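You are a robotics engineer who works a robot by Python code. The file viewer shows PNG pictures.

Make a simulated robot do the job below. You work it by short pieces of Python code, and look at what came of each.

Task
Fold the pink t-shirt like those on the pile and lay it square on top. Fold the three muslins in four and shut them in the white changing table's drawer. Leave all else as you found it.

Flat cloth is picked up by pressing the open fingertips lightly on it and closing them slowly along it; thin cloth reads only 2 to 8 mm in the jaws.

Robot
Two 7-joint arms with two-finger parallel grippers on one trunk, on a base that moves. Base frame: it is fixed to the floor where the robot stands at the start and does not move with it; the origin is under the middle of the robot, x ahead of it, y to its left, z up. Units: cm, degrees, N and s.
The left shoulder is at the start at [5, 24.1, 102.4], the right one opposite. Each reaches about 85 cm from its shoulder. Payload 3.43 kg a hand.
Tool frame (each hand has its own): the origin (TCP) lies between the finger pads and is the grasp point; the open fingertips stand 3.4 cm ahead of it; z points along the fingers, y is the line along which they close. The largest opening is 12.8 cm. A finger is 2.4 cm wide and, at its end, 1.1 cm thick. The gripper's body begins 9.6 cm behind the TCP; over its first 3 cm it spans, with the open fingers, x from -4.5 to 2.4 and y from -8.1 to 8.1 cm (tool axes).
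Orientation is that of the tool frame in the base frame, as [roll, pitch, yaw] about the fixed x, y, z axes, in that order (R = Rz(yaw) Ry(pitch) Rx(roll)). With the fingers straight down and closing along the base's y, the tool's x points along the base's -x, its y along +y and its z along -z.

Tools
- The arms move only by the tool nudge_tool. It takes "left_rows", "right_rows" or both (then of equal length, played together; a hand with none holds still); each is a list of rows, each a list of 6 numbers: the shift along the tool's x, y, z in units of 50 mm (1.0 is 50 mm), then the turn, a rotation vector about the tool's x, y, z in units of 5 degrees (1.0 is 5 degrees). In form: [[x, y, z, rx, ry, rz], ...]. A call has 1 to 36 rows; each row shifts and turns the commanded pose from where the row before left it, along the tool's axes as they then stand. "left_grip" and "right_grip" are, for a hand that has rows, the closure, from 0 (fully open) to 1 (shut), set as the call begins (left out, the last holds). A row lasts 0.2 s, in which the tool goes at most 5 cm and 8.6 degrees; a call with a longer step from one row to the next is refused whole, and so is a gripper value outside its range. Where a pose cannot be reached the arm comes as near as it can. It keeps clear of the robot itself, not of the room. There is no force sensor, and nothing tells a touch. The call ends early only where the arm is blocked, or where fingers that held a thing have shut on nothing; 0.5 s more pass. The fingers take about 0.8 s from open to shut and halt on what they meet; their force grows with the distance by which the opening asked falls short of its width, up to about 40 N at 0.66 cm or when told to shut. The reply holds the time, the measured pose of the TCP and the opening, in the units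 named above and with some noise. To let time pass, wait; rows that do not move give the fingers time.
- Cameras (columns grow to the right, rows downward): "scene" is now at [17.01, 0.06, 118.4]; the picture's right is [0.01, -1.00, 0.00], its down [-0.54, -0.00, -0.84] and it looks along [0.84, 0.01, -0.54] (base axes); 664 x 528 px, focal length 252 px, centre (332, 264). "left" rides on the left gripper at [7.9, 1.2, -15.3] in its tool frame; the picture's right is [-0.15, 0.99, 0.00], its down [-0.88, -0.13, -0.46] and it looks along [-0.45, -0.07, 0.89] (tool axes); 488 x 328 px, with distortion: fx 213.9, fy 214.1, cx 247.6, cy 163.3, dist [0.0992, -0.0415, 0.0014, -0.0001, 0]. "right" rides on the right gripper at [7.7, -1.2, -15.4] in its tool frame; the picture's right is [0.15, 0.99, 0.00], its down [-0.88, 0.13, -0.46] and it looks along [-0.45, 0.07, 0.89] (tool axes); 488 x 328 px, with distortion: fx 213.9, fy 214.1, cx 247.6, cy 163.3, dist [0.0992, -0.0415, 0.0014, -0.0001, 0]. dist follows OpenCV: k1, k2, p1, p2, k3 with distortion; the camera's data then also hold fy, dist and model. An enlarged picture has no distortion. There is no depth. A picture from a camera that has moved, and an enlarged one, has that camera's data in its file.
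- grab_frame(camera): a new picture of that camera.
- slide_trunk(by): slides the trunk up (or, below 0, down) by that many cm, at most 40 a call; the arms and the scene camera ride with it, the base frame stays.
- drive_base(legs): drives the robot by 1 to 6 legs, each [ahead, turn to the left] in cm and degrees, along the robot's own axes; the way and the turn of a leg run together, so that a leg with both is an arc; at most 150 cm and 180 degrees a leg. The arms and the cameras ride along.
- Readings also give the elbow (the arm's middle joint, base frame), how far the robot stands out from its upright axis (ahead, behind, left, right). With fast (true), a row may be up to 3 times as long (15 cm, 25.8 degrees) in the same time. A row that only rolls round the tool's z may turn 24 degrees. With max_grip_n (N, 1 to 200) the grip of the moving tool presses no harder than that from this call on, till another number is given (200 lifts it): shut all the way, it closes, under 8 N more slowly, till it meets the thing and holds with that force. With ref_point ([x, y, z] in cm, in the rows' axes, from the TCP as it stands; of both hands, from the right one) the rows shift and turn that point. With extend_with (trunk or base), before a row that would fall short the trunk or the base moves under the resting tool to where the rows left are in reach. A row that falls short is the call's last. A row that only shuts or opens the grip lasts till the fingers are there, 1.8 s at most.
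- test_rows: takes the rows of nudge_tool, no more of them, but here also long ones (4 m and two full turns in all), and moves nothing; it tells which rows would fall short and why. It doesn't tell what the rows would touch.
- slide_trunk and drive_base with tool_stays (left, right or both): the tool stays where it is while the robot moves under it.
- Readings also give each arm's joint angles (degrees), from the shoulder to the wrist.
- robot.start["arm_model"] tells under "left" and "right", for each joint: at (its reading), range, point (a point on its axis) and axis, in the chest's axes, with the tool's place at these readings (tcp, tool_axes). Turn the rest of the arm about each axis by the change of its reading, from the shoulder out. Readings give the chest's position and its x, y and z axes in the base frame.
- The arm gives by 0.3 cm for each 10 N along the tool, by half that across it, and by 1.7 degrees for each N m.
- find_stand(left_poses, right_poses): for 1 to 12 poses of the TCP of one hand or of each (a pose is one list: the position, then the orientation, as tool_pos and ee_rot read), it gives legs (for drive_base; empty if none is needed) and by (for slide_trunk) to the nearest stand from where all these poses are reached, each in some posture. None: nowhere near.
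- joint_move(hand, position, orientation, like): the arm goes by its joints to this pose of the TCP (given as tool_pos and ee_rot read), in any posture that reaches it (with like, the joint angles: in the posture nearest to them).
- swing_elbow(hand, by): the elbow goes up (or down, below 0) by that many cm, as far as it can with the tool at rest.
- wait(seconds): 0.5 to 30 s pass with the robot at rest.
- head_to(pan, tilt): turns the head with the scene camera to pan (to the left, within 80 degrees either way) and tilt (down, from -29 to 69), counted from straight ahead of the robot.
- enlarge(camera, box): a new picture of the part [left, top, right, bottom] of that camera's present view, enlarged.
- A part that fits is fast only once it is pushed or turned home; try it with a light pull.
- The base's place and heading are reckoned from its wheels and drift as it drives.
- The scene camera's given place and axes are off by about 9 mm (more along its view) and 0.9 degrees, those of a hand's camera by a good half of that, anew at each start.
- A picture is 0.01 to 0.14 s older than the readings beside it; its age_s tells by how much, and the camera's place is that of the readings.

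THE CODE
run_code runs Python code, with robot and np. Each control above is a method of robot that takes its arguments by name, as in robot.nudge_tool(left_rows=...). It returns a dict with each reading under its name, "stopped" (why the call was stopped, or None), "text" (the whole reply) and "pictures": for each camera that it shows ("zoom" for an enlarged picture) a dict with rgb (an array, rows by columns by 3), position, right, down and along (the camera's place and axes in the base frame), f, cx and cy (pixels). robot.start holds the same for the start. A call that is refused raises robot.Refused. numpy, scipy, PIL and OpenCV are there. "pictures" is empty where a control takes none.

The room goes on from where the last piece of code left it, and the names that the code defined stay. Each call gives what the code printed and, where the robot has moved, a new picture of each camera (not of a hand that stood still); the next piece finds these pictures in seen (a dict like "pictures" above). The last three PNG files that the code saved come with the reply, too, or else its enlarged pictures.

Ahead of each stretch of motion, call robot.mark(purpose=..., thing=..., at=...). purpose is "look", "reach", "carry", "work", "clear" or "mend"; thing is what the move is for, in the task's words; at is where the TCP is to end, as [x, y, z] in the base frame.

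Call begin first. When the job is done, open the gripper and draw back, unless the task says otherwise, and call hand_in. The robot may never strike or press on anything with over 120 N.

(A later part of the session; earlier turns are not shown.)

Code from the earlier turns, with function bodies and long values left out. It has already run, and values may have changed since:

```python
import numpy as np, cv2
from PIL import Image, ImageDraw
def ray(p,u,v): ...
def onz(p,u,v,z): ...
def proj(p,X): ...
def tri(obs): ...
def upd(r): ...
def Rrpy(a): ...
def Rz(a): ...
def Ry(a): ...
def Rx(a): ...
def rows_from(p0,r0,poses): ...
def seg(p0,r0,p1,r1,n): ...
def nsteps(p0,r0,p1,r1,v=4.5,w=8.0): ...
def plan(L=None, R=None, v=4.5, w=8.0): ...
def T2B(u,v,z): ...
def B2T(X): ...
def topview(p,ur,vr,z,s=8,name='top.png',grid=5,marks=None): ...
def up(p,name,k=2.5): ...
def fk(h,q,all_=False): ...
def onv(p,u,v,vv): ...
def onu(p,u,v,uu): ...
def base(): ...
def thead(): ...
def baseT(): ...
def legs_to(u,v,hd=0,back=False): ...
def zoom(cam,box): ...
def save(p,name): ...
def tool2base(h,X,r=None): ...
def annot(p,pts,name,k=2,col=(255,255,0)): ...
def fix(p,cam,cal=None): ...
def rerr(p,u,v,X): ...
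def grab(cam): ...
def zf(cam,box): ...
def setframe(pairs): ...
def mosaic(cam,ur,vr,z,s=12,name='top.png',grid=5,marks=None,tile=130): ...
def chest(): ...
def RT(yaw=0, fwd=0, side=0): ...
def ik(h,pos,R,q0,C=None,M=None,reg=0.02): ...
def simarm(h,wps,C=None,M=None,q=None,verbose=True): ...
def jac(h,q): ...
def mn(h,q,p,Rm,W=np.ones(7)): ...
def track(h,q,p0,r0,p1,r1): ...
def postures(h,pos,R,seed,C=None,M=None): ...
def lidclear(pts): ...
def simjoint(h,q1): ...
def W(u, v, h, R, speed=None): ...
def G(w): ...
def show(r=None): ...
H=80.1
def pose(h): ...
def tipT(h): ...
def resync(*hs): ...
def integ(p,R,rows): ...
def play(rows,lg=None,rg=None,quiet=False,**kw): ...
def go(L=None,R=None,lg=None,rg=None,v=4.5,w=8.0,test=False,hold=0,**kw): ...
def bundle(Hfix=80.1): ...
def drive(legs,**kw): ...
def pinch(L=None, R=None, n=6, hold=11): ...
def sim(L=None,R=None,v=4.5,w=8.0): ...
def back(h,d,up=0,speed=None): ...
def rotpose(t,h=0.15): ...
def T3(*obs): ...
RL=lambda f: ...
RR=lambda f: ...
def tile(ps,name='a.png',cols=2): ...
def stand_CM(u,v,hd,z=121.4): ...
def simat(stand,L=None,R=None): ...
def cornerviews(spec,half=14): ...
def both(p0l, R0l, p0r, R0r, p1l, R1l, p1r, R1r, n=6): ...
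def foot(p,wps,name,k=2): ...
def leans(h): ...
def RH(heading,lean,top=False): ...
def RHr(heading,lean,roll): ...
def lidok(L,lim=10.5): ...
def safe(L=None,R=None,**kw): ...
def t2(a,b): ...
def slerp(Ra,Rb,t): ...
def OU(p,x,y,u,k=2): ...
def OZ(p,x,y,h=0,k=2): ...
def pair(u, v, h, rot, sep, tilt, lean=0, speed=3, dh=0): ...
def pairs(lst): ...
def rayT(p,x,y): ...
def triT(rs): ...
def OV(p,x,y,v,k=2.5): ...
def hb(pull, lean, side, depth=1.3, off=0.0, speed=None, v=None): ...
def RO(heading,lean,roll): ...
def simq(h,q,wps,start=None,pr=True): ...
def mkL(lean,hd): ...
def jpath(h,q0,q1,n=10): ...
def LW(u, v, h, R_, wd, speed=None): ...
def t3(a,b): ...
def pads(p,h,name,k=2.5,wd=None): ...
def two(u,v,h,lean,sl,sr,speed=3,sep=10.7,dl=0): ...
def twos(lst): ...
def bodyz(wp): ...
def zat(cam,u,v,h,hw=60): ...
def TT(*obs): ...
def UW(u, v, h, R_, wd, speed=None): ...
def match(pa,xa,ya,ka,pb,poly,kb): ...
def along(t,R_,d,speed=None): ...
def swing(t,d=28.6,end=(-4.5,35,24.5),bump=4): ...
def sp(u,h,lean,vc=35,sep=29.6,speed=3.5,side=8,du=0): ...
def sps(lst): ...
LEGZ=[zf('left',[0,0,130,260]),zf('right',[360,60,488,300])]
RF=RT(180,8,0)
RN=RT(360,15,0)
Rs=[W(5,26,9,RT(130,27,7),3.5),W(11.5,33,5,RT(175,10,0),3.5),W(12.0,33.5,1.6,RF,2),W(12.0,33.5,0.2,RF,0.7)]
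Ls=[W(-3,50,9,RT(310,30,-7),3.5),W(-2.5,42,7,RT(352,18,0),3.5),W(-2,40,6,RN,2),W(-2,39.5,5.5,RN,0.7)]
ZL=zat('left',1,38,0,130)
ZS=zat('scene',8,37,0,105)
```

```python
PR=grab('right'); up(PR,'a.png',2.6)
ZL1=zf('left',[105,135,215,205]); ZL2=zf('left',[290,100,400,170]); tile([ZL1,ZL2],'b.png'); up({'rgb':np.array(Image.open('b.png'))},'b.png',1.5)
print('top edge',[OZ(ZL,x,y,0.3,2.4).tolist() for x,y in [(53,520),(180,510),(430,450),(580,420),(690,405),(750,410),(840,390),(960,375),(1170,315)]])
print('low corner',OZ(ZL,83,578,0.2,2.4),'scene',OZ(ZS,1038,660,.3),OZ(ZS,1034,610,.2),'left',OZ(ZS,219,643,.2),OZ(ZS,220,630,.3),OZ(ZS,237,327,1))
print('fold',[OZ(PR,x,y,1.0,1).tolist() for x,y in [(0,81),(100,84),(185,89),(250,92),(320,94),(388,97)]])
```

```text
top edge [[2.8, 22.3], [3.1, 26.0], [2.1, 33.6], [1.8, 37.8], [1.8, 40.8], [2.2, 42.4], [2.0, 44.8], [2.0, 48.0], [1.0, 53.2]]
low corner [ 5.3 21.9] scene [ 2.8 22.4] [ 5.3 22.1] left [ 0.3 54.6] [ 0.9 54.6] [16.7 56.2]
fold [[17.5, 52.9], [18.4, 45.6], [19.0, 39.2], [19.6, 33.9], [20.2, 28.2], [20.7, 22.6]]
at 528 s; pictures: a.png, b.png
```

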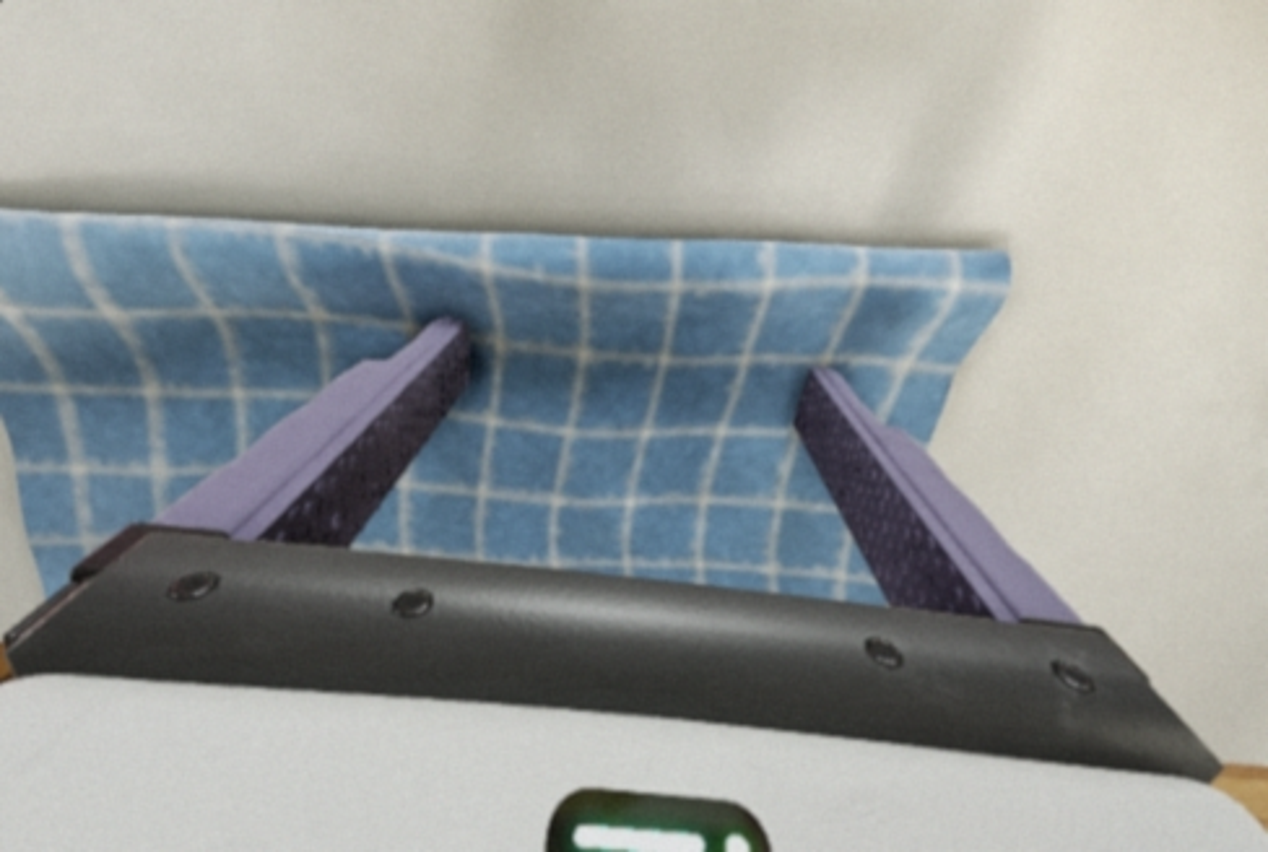

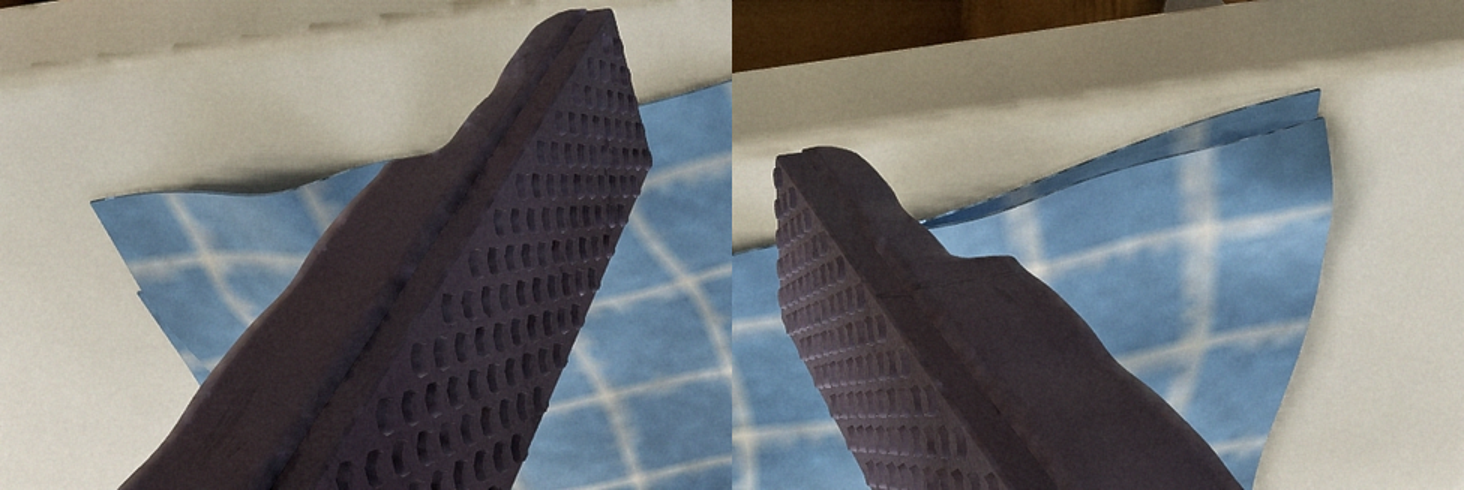

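```python
RF=Rz(4)*RT(180,7,0); RN=Rz(4)*RT(360,19,0)
Rs=[W(15.3,34,2.2,RF,2),W(16.6,39.15,2.4,RF,3),W(16.7,39.2,0.15,RF,0.9)]
Ls=[W(1,39.2,4.5,RN,2),W(5.4,38.55,2.6,RN,3),W(5.6,38.55,0.39,RN,0.9)]
sim(Ls,Rs)
if safe(Ls,Rs):
    robot.mark(purpose='reach',thing='blue muslin middle',at=list(map(float,Rs[-1][0])))
    go(Ls[:1],Rs[:1]); go(Ls[1:],Rs[1:],lg=G(7.6),rg=G(7.6))
    PL=grab('left');PR=grab('right'); tile([pads(PL,'left',None,1.6),pads(PR,'right',None,1.6)],'a.png')
```

```text
l [-0.1 39.1 87.8] q [  51   -4  -65   84   27 -102   70] err 0.0 elbow [-19.  66. 103.] wrist [ -8.  39. 110.] lid 36.1
l [ 4.3 38.5 85.9] q [ 53  -7 -64  70  27 -93  65] err 0.0 elbow [-18.  64. 104.] wrist [ -3.  38. 108.] lid 36.4
l [ 4.5 38.5 83.7] q [ 52  -7 -65  67  26 -90  65] err 0.0 elbow [-18.  64. 103.] wrist [ -3.  38. 106.] lid 36.5
r [14.9 34.  85.7] q [  80   10  -98   47   86  -71 -146] err 0.0 elbow [-12.  18. 116.] wrist [ 12.  34. 109.] 
r [16.2 39.1 85.9] q [  80   -3  -97   29   87  -72 -151] err 0.0 elbow [-13.  25. 116.] wrist [ 13.  39. 109.] 
r [16.3 39.2 83.6] q [  77   -7  -97   21   87  -70 -155] err 0.0 elbow [-13.  27. 114.] wrist [ 13.  39. 107.] 
7 rows: every row is in reach
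t 529.2 stopped None
  left tip [ 1.06 39.34  4.45] w 8.96 q [  50   -4  -64   84   27 -102   70] elbow [-19.  66. 102.]
  right tip [15.25 34.09  2.15] w 12.04 q [  80   10  -97   47   85  -71 -146] elbow [-12.  18. 116.]
t 530.7 stopped None
  left tip [ 5.65 38.67  0.48] w 7.56 q [ 52  -7 -64  67  25 -90  64] elbow [-18.  64. 103.]
  right tip [16.62 39.26  0.21] w 7.6 q [  77   -5  -95   24   85  -70 -153] elbow [-13.  26. 114.]
at 531 s; pictures: scene, right, left, a.png
```

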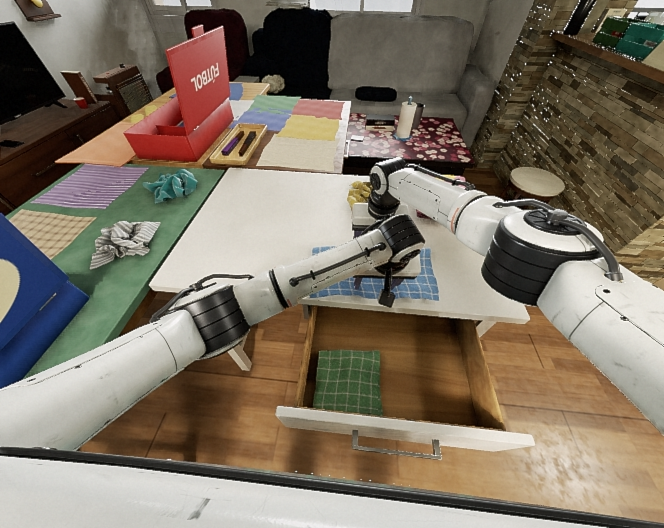

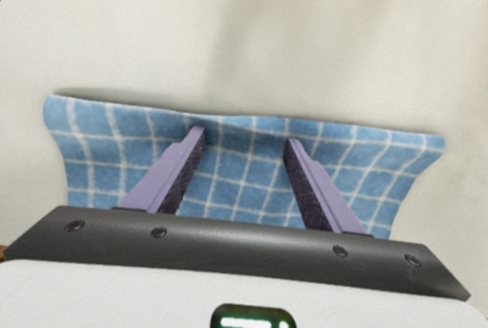

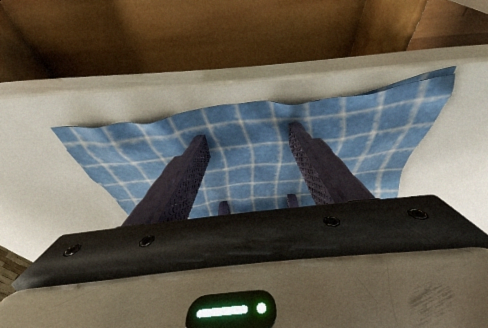

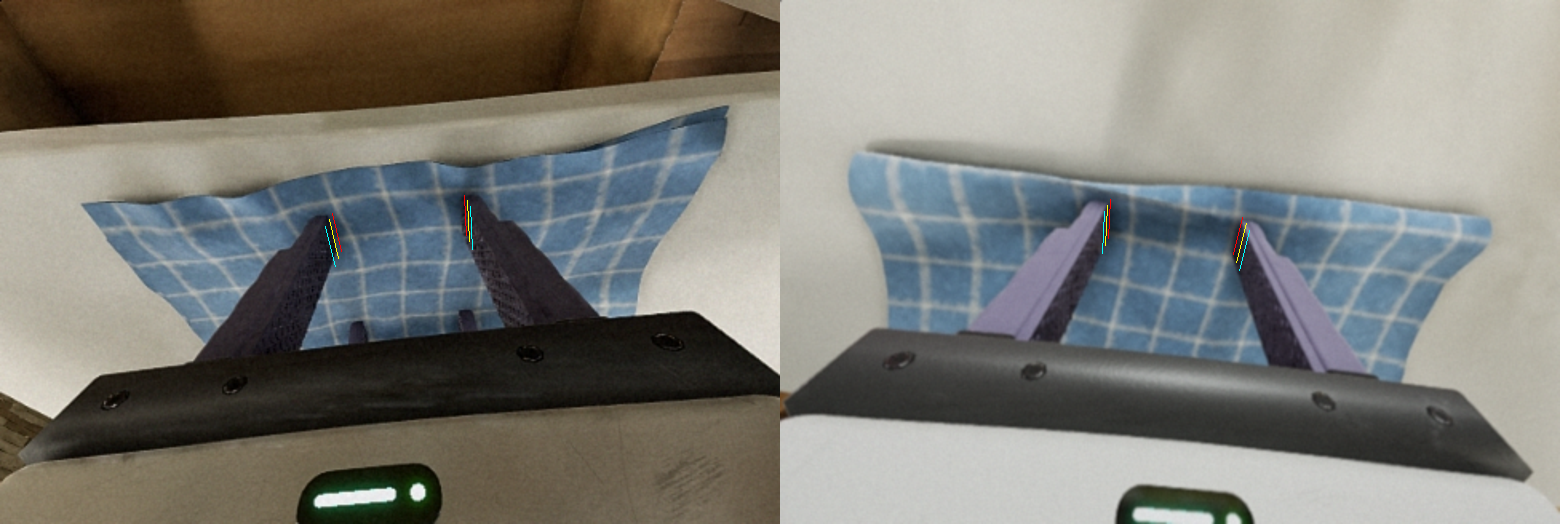

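```python
print('ends',OZ(PR,70/1.6,153/1.6,1,1),OZ(PR,710/1.6,218/1.6,1,1),OZ(PL,82/1.6,204/1.6,.3,1),OZ(PL,728/1.6,121/1.6,.3,1))
robot.mark(purpose='work',thing='blue muslin',at=list(map(float,Rs[-1][0])))
pinch(True,True,n=15,hold=10)
PL=grab('left');PR=grab('right'); tile([zf('left',[130,60,370,220]),zf('right',[130,60,370,220])],'a.png'); up({'rgb':np.array(Image.open('a.png'))},'a.png',1.5)
```

```text
ends [17.2 55.7] [20.8 22.7] [ 2.9 22.5] [ 1.2 54.2]
t 537.7 stopped None
  left tip [ 5.58 38.67  0.49] w 0.32 q [ 52  -7 -65  67  26 -90  65] elbow [-18.  64. 103.]
  right tip [16.59 39.27  0.2 ] w 0.44 q [  76   -7  -94   20   85  -70 -155] elbow [-13.  27. 114.]
at 538 s; pictures: scene, right, left, a.png
```

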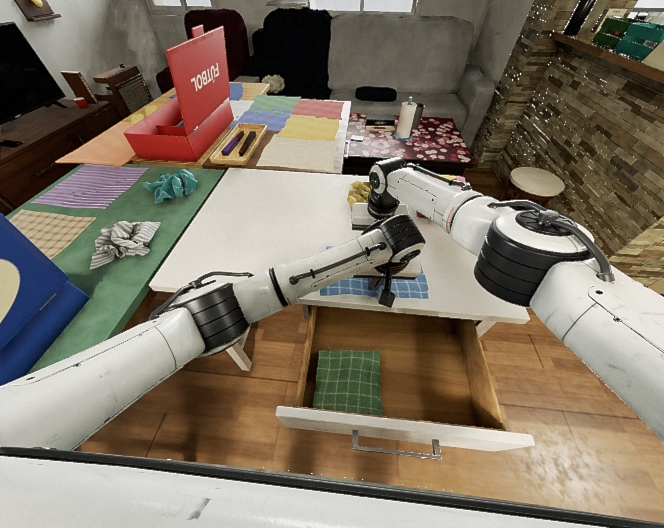

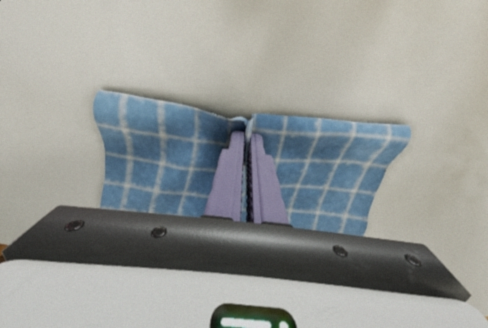

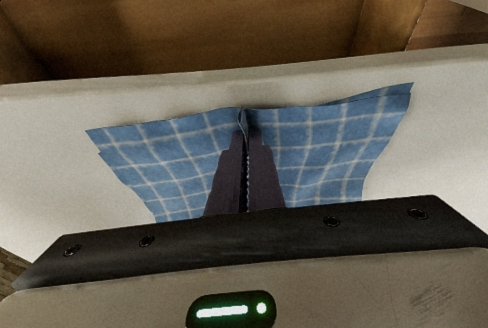

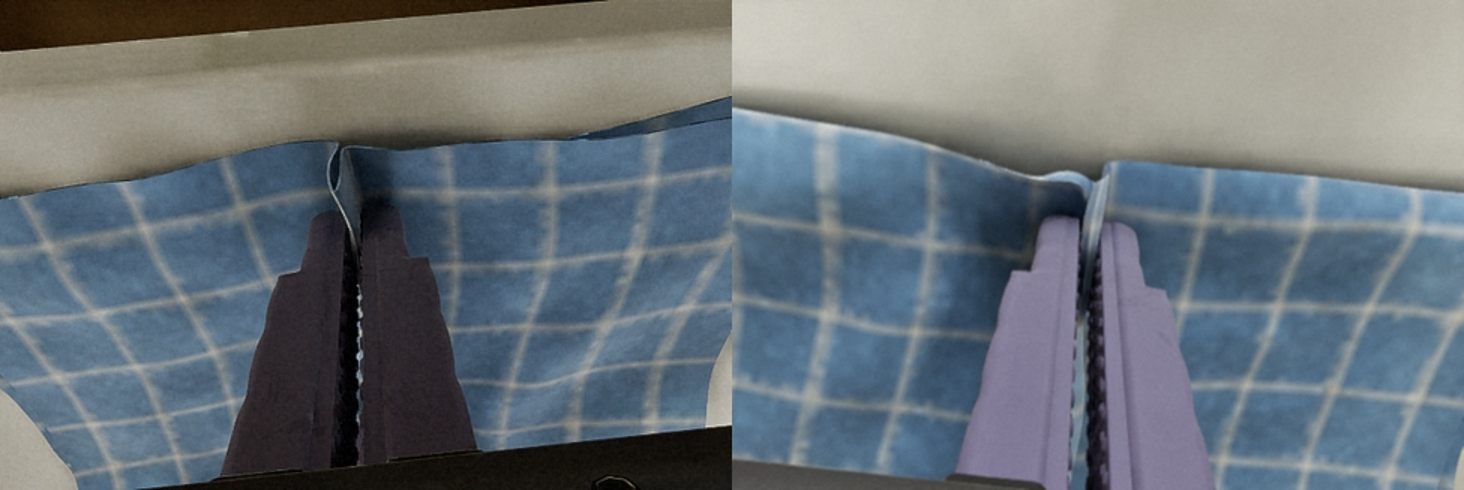

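```python
def rigid0():
    tl,tr=tipT('left'),tipT('right'); return dict(c=(tl+tr)/2,d=(tl-tr)/2*np.array([1,1,0]),RL=pose('left')[1],RR=pose('right')[1])
PG=rigid0(); print(PG['c'],PG['d'],np.degrees(np.arctan2(PG['d'][1],PG['d'][0])))
def rp(u,v,h,rot,lean=0,speed=3,side=0):
    d=Rz(rot).apply(PG['d']); A=Rz(thead())*Ry(-lean)*Rx(side)*Rz(rot-thead())
    return W(u+d[0],v+d[1],h,A*PG['RL'],speed),W(u-d[0],v-d[1],h,A*PG['RR'],speed)
def rps(lst):
    P=[rp(*x) for x in lst]; return [p[0] for p in P],[p[1] for p in P]
ROT=90-(np.degrees(np.arctan2(PG['d'][1],PG['d'][0]))%360); print(ROT)
L1,R1=rps([(10.3,38.9,6,0,0,2),(8,38.3,14.5,-10,0,3),(3,34.5,16,-45,6,3),(-3.5,27.5,15,ROT+8,16,3),(-5.5,23.5,10,ROT,24,3),(-5,22.4,3.5,ROT,30,2.5)])
sim(L1,R1); print(safe(L1,R1))
```

```text
[11.09 38.97  0.34] [-5.5 -0.3  0. ] -176.86267126832814
-93.13732873167186
l [ 3.7 38.5 89.3] q [ 56  -7 -63  74  29 -98  66] err 0.0 elbow [-17.  64. 105.] wrist [ -4.  38. 112.] lid 36.5
l [ 1.4 39.1 97.8] q [  61   -4  -58   86   36 -109   60] err 0.0 elbow [-16.  65. 107.] wrist [ -6.  40. 120.] lid 36.2
l [-2.3 38.9 99.2] q [  61    5  -61  102   45 -103   34] err 0.0 elbow [-15.  70. 107.] wrist [-10.  44. 121.] lid 33.6
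l [-5.3 34.1 98.1] q [ 65   4 -70 103  50 -92   2] err 0.0 elbow [-15.  70. 109.] wrist [-13.  42. 119.] lid 33.6
l [-6.8 30.1 93. ] q [ 62  -1 -80 100  39 -85  -1] err 0.0 elbow [-15.  67. 107.] wrist [-16.  38. 113.] lid 34.4
l [-6.6 29.  86.4] q [ 56  -1 -89  95  26 -77   3] err 0.0 elbow [-17.  67. 104.] wrist [-18.  37. 106.] lid 35.4
r [15.4 39.2 89.5] q [  83    2  -94   39   85  -76 -145] err 0.0 elbow [-12.  22. 117.] wrist [ 13.  39. 113.] 
r [13.1 37.7 98. ] q [  91   10  -92   56   87  -85 -127] err 0.0 elbow [-12.  18. 122.] wrist [ 10.  38. 121.] 
r [ 6.4 31.1 99.4] q [ 94  29 -94  89  82 -87 -78] err 0.0 elbow [-15.   8. 123.] wrist [  2.  33. 122.] 
r [-3.7 22.5 98.3] q [ 93  53 -94 123  72 -88 -27] err 0.0 elbow [-23.  -2. 122.] wrist [-11.  25. 121.] 
r [-6.9 18.4 93.2] q [  85   65 -100  135   52  -81  -14] err 0.0 elbow [-28.  -6. 120.] wrist [-16.  21. 115.] 
r [-6.7 17.3 86.5] q [  74   65 -107  132   31  -73   -7] err 0.0 elbow [-29.  -6. 117.] wrist [-18.  20. 107.] 
23 rows: every row is in reach
True
at 538 s; pictures: scene
```

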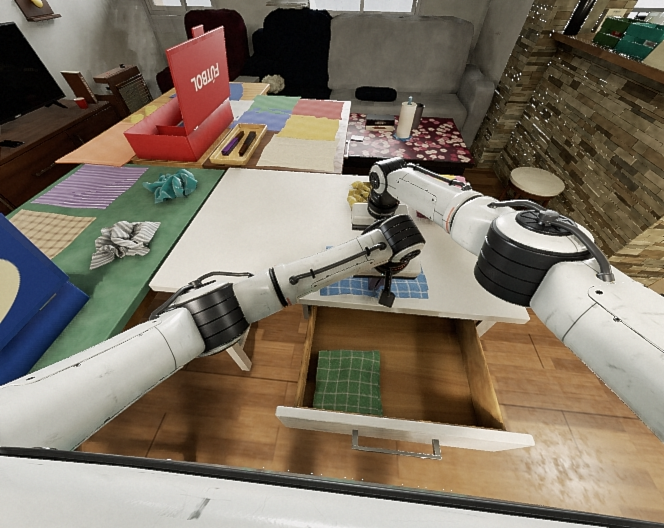

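```python
L1,R1=rps([(10.3,38.9,6,0,0,2),(8,38.3,14.5,-10,0,3),(3,34.5,16,-45,5,3),(-4,27.5,15,ROT+8,13,3),(-6.5,23.5,10,ROT,18,3),(-6,22.4,3,ROT,22,2.5)])
if safe(L1,R1):
    robot.mark(purpose='carry',thing='blue muslin',at=list(map(float,R1[-1][0])))
    go(L1,R1,lg=1,rg=1,max_grip_n=200)
    up(zat('scene',-6,22,-4,90),'a.png',1.7)
    ZL=zf('left',[150,40,350,200]); ZR=zf('right',[150,40,350,200]); tile([ZL,ZR],'b.png'); up({'rgb':np.array(Image.open('b.png'))},'b.png',1.5)
```

```text
23 rows: every row is in reach
t 542.8 stopped None
  left tip [-5.98 28.03  2.93] w 0.28 q [ 56  -1 -85  93  35 -77  -1] elbow [-17.  67. 104.]
  right tip [-6.09 16.98  2.91] w 0.28 q [  81   63 -110  129   44  -72  -12] elbow [-27.  -6. 118.]
at 544 s; pictures: scene, right, left, a.png, b.png
```

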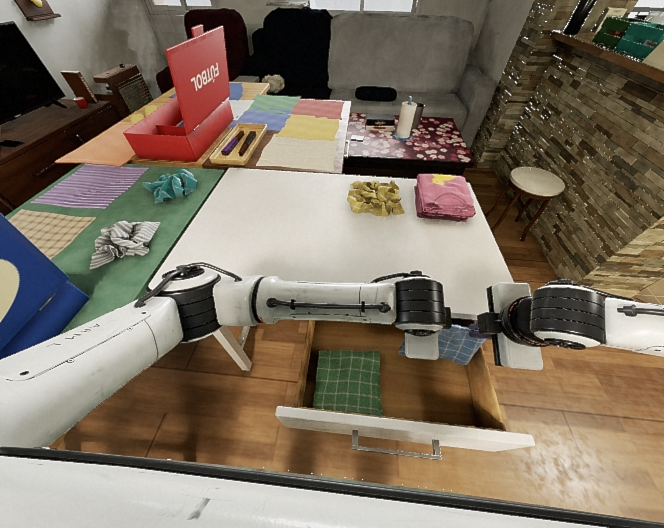

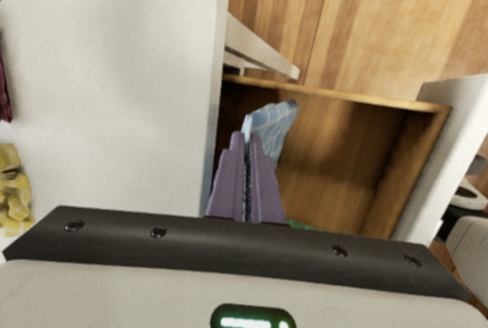

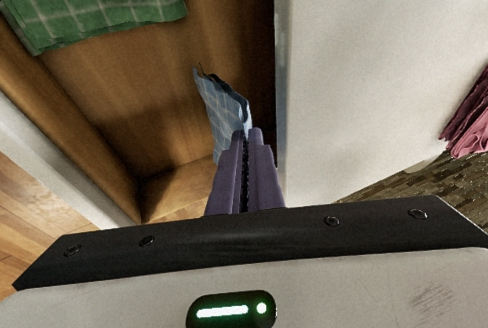

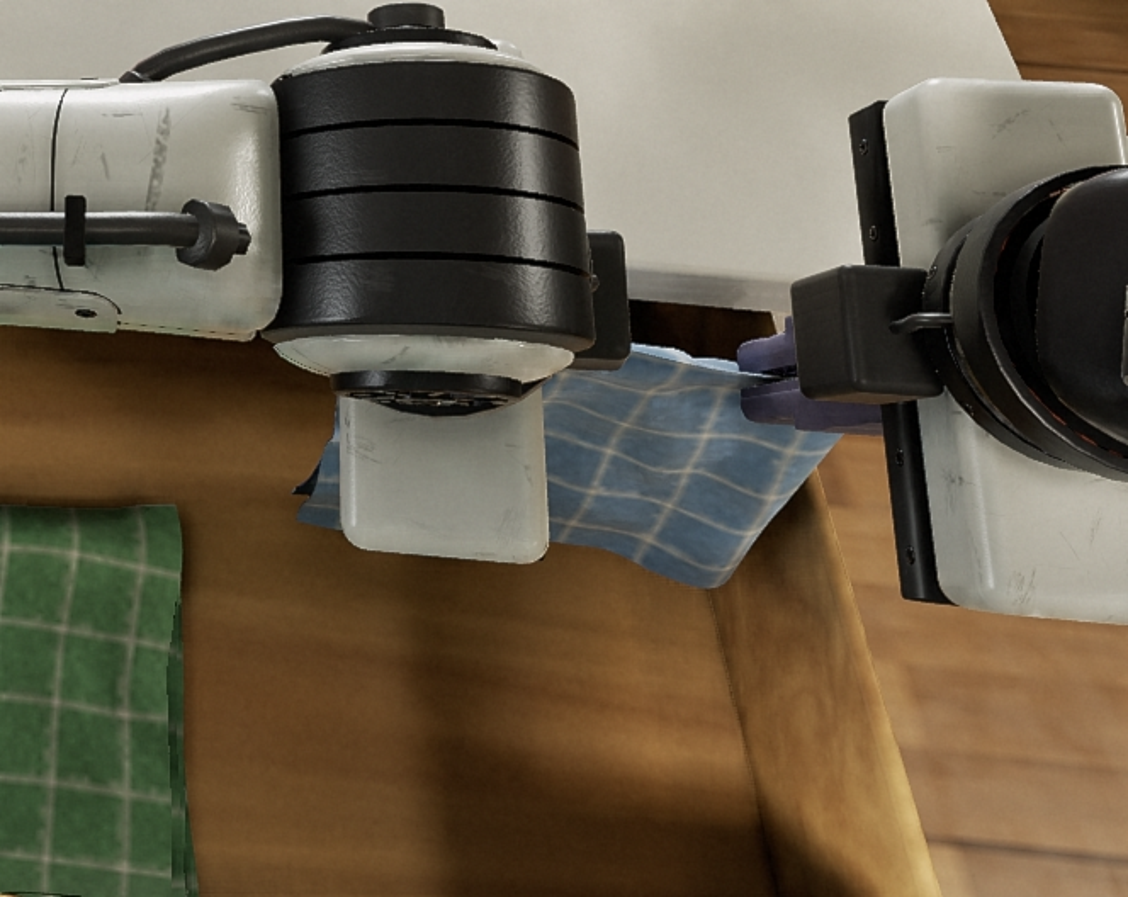

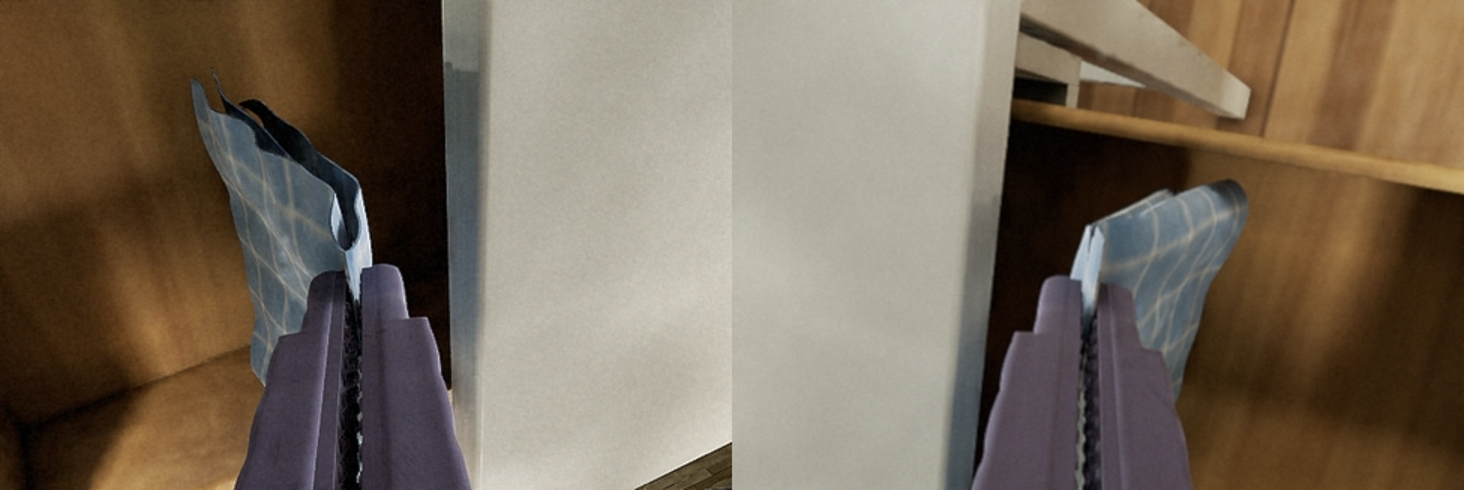

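```python
ZS=zat('scene',-6,22,-4,90)
print('nearL',TT((ZS,299,521,1.7),(ZL,192,80,1.5)),'farL',TT((ZS,293,493,1.7),(ZL,213,70,1.5)),'nearR',TT((ZS,720,586,1.7),(ZR,515,197,1.5)))
print('green right edge',OZ(ZS,178,506,-15.6,1.7),OZ(ZS,198,890,-15.6,1.7))
```

```text
nearL (array([-7.39, 30.79, -9.95]), 0.16) farL (array([-6.61, 31.2 , -9.1 ]), 0.12) nearR (array([ -8.09,  13.69, -11.2 ]), 0.14)
green right edge [-5.1 34.9] [-20.1  34.5]
at 544 s; pictures: 1088_zoom.png
```

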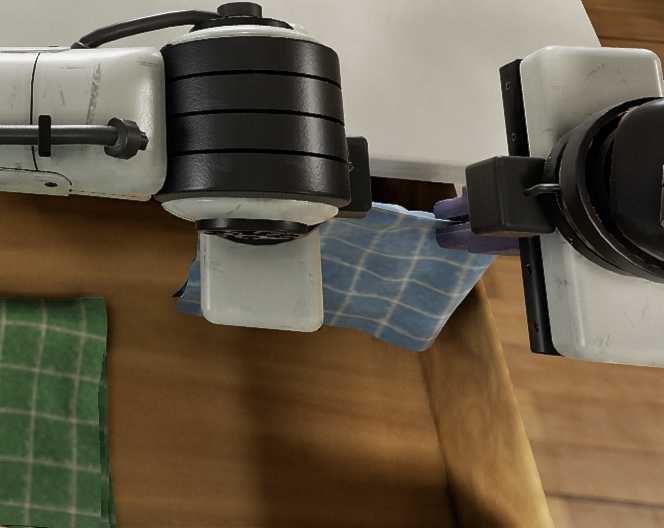

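```python
def rp2(u,v,h,lean,speed,dl=0,side=0):
    l,r=rp(u,v,h,ROT,lean,speed,side); return (l[0]+[0,0,-dl],l[1],l[2]),r
P=[rp2(*x) for x in [(-3.4,23.3,0.8,15,2,0.6),(-2.3,23.4,-2.1,12,1.3,1.0),(-5.3,23.4,-2.5,10,1.6,1.0),(-8.3,23.4,-3.6,8,1.8,1.0),(-11.5,23.4,-6.2,6,2.2,0.7),(-14.7,23.4,-9.8,4,2.4,0.3,2),(-17.0,23.4,-13.1,3,2,0,4)]]
L2=[p[0] for p in P];R2=[p[1] for p in P]
print(bodyz(L2[-1]).tolist(),bodyz(R2[-1]).tolist()); sim(L2,R2)
if safe(L2,R2) and min(bodyz(L2[-1])[:,2].min(),bodyz(R2[-1])[:,2].min())>77.8:
    go(L2,R2)
    up(zat('scene',-12,22,-12,90),'a.png',1.7)
    ZL=zf('left',[150,40,390,220]); ZR=zf('right',[100,40,340,220]); tile([ZL,ZR],'b.png'); up({'rgb':np.array(Image.open('b.png'))},'b.png',1.5)
```

```text
[[-25.8, 27.8, 80.3], [-9.6, 28.1, 81.1], [-25.8, 34.5, 78.5], [-9.6, 34.7, 79.3]] [[-9.7, 23.2, 80.2], [-25.8, 22.9, 79.3], [-9.6, 16.3, 80.5], [-25.8, 16.0, 79.7]]
l [-4.2 29.9 83.4] q [ 56  -1 -82  82  44 -72 -10] err 0.0 elbow [-17.  67. 104.] wrist [-10.  38. 105.] lid 35.6
l [-3.  30.  80.1] q [ 55  -3 -82  74  47 -67 -16] err 0.0 elbow [-18.  66. 104.] wrist [ -8.  38. 102.] lid 35.8
l [-5.9 30.  79.8] q [ 53  -2 -83  78  47 -69 -12] err 0.0 elbow [-18.  67. 103.] wrist [-10.  38. 102.] lid 35.8
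l [-8.8 30.  78.7] q [ 51  -1 -84  81  46 -70 -10] err 0.0 elbow [-19.  67. 102.] wrist [-12.  38. 101.] lid 35.7
l [-11.9  30.   76.4] q [ 48  -1 -86  83  44 -69  -7] err 0.0 elbow [-20.  67. 101.] wrist [-14.  38.  99.] lid 35.7
l [-14.9  29.9  73.2] q [ 44  -2 -89  81  42 -68  -5] err 0.0 elbow [-21.  66.  99.] wrist [-17.  37.  96.] lid 35.8
l [-17.2  29.8  70.3] q [ 42  -4 -91  77  40 -67  -4] err 0.0 elbow [-23.  65.  98.] wrist [-18.  36.  93.] lid 36.0
r [-4.3 18.2 84.2] q [  82   56 -109  116   56  -70  -19] err 0.0 elbow [-24.  -3. 118.] wrist [-10.  21. 107.] 
r [-3.  18.3 81.3] q [  80   52 -110  109   59  -67  -22] err 0.0 elbow [-22.  -2. 117.] wrist [ -8.  21. 104.] 
r [-5.9 18.3 80.9] q [  79   53 -111  113   58  -68  -20] err 0.0 elbow [-23.  -3. 117.] wrist [-10.  21. 104.] 
r [-8.8 18.3 79.8] q [  77   55 -112  116   57  -69  -18] err 0.0 elbow [-24.  -3. 116.] wrist [-12.  21. 103.] 
r [-11.9  18.3  77.3] q [  74   55 -114  117   53  -67  -16] err 0.0 elbow [-24.  -3. 115.] wrist [-14.  21. 101.] 
r [-14.9  18.2  73.7] q [  69   56 -116  116   50  -62  -14] err 0.0 elbow [-25.  -3. 114.] wrist [-17.  20.  97.] 
r [-17.2  18.1  70.4] q [  64   55 -118  114   46  -57  -13] err 0.0 elbow [-26.  -3. 112.] wrist [-18.  19.  94.] 
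16 rows: every row is in reach
t 547.9 stopped None
  left tip [-16.98  29.05 -13.13] w 0.28 q [ 42  -4 -91  77  40 -68  -4] elbow [-23.  65.  98.]
  right tip [-17.    17.98 -13.19] w 0.28 q [  63   56 -117  114   46  -57  -14] elbow [-26.  -3. 112.]
at 548 s; pictures: scene, right, left, a.png, b.png
```

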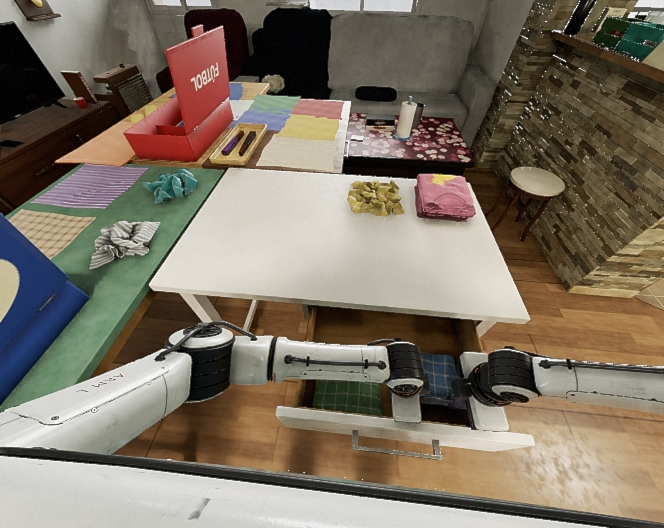

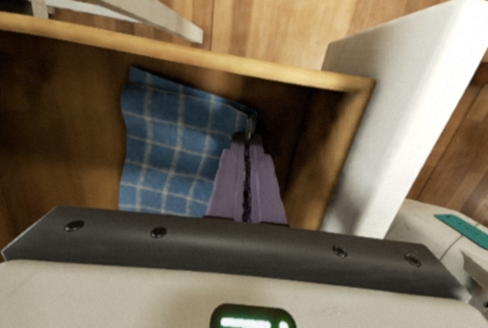

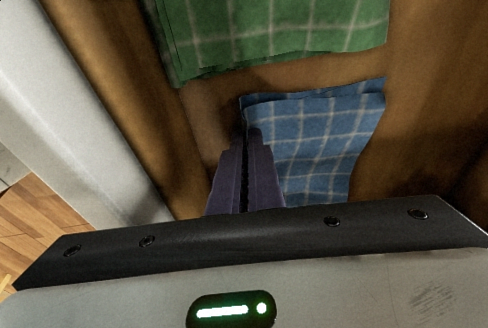

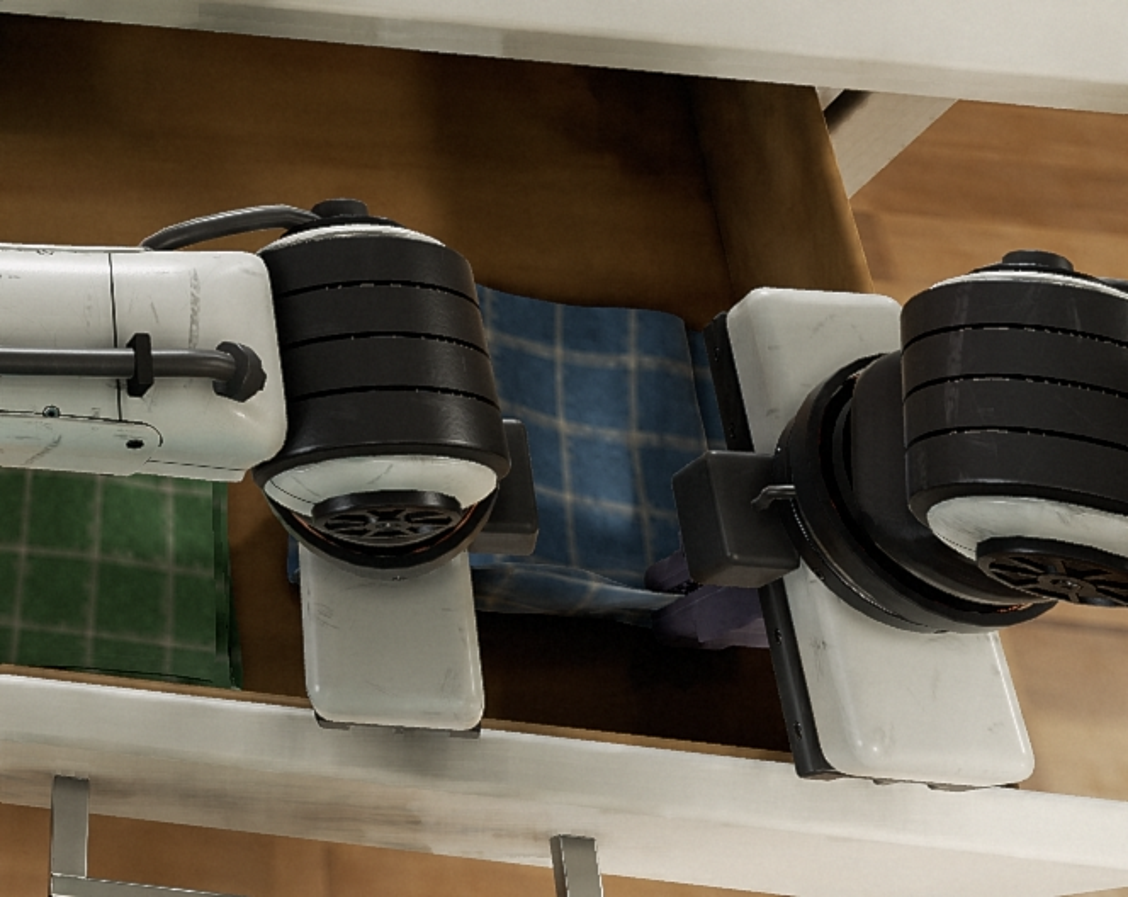

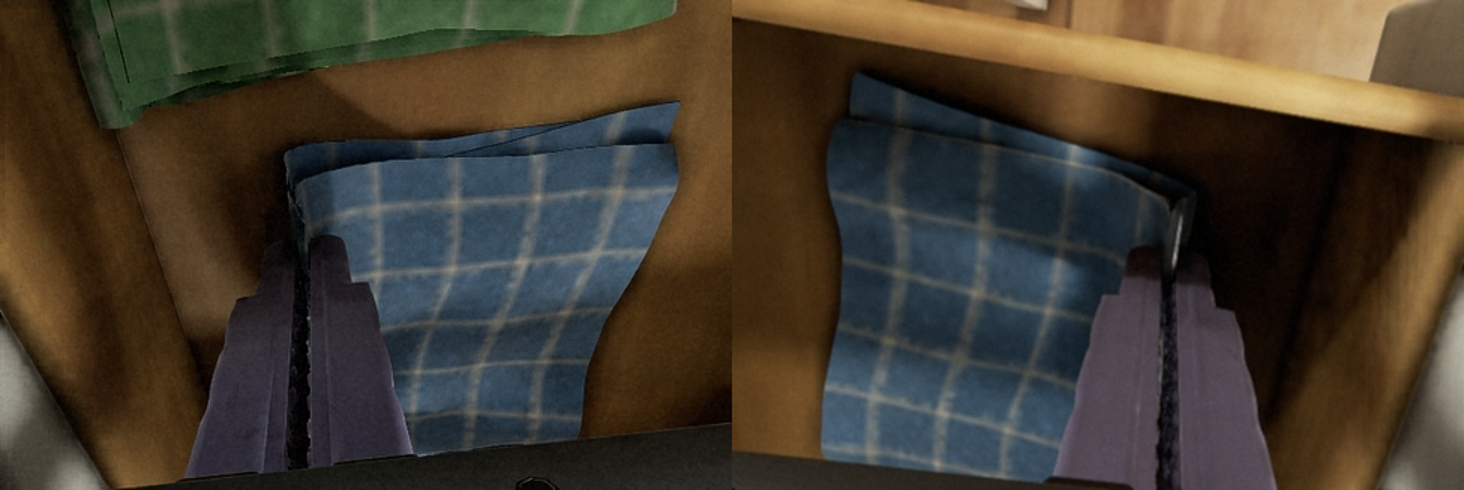

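```python
P=[rp2(*x) for x in [(-17.1,23.4,-12.9,3,0.1,0,4),(-18.0,23.4,-11.3,3.5,0.7,0,4),(-18.3,23.4,-8,5,1.5,0,4),(-16,23.8,-1,10,3,0,4)]]
L3=[p[0] for p in P];R3=[p[1] for p in P]
robot.mark(purpose='clear',thing='blue muslin',at=list(map(float,R3[-1][0])))
go(L3,R3,lg=G(2.8),rg=G(2.8),max_grip_n=200)
ZL=zf('left',[130,30,370,210]); ZR=zf('right',[120,30,360,210]); tile([ZL,ZR],'a.png'); up({'rgb':np.array(Image.open('a.png'))},'a.png',1.5)
ZY0=zat('scene',44,37.5,2,35); up(ZY0,'b.png',2)
```

```text
t 551.5 stopped None
  left tip [-15.97  29.46  -1.  ] w 2.8 q [ 49  -2 -86  97  39 -85   4] elbow [-19.  66. 101.]
  right tip [-16.03  18.33  -1.06] w 2.8 q [  74   67 -112  135   48  -70  -12] elbow [-30.  -7. 117.]
at 551 s; pictures: scene, right, left, a.png, b.png
```

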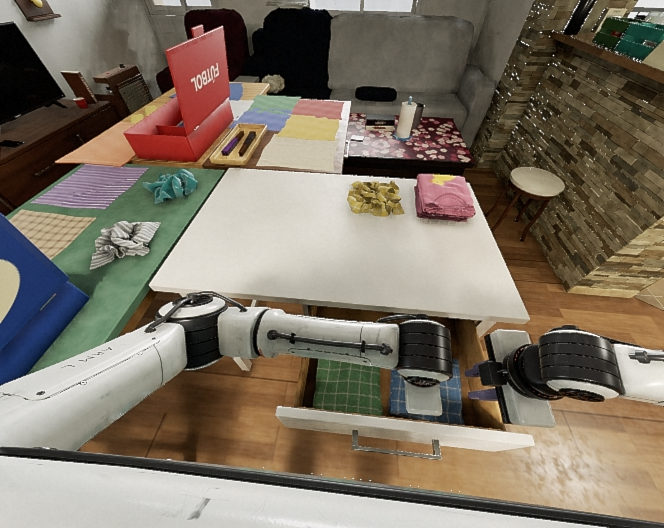

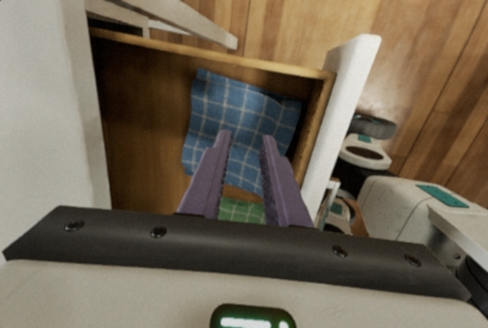

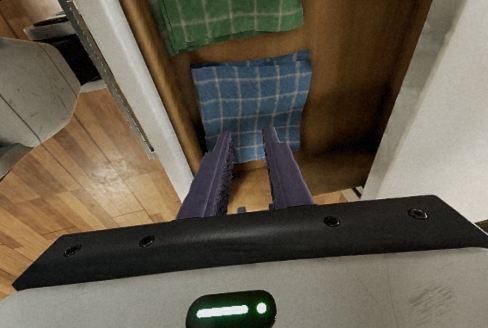

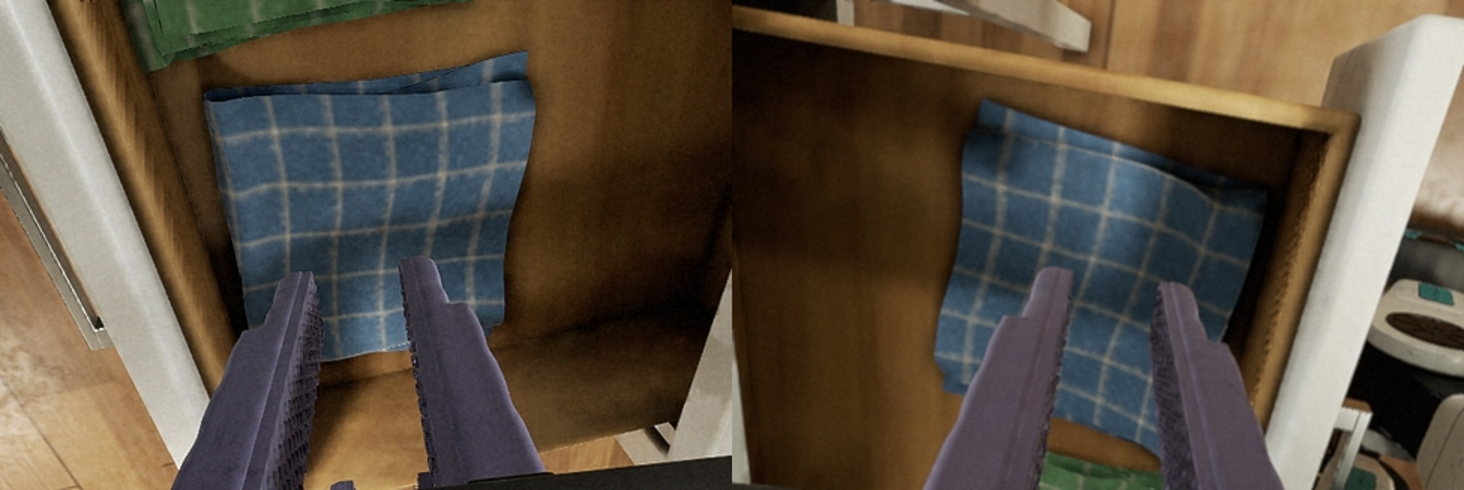

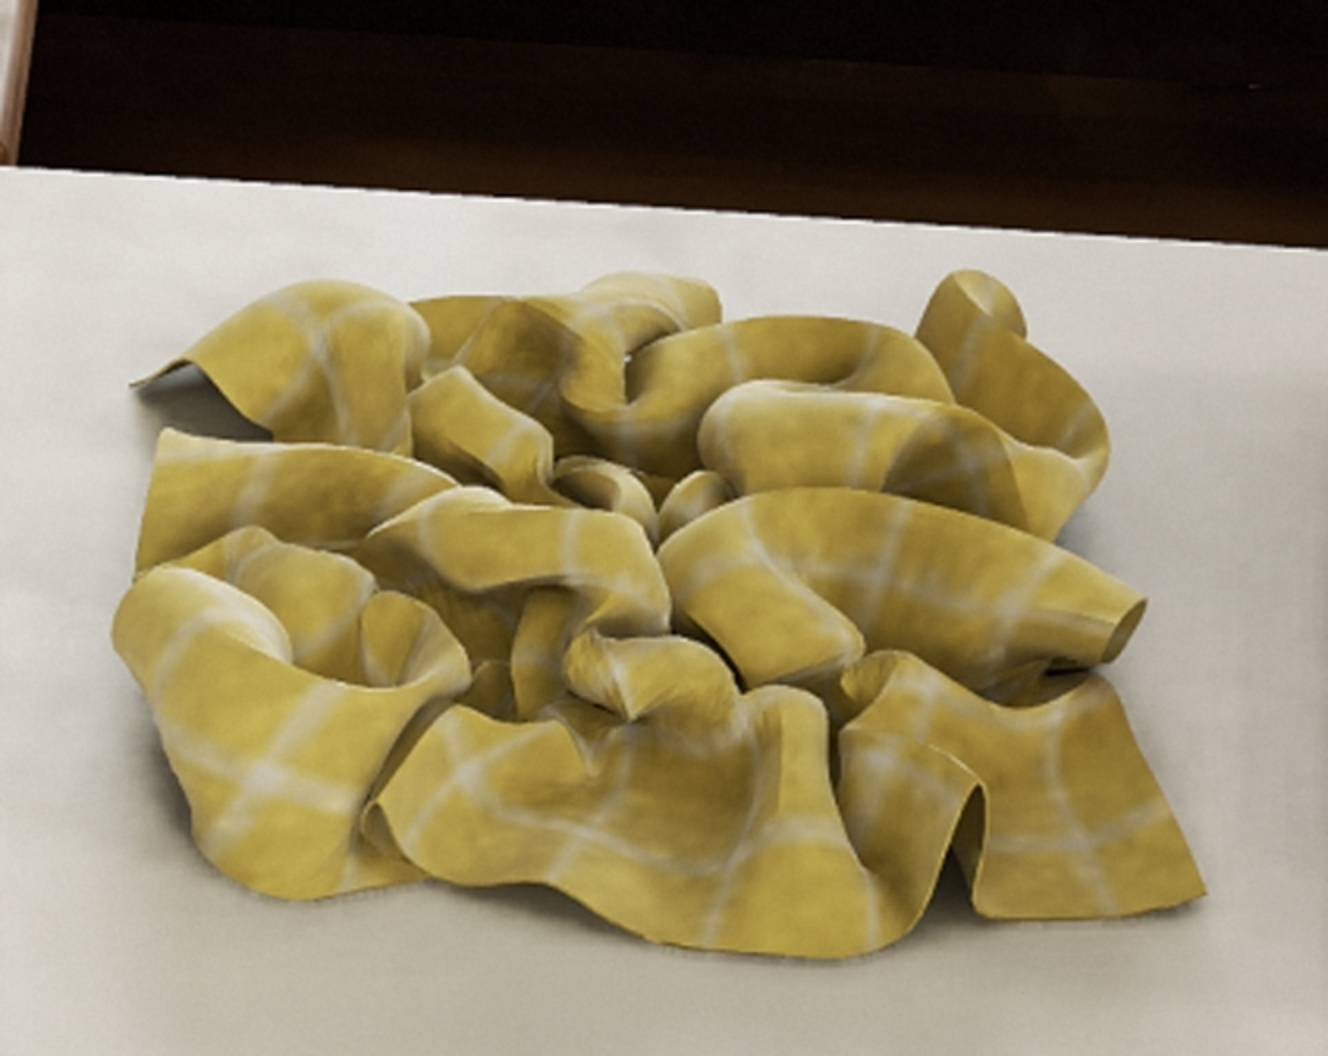

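```python
ZRl=zf('right',[310,80,488,260]); ZLl=zf('left',[0,0,170,190])
tile([ZRl,ZLl,LEGZ[0],LEGZ[1]],'a.png'); up({'rgb':np.array(Image.open('a.png'))},'a.png',1.6)
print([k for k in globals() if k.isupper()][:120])
```

```text
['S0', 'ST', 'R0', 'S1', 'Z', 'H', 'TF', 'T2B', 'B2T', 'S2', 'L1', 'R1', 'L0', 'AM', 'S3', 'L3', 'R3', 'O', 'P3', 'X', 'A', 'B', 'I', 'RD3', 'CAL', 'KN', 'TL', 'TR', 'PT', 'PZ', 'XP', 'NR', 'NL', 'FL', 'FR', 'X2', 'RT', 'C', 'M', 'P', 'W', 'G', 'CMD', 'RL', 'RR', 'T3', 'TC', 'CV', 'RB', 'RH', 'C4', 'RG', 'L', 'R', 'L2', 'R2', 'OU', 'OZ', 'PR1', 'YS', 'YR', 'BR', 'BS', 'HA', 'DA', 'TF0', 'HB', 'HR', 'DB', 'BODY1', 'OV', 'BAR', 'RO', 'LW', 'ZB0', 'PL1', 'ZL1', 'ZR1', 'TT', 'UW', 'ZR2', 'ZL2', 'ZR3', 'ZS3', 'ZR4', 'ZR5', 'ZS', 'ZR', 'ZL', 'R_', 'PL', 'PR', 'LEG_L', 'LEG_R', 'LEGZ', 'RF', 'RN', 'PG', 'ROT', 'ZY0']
at 551 s; pictures: a.png
```

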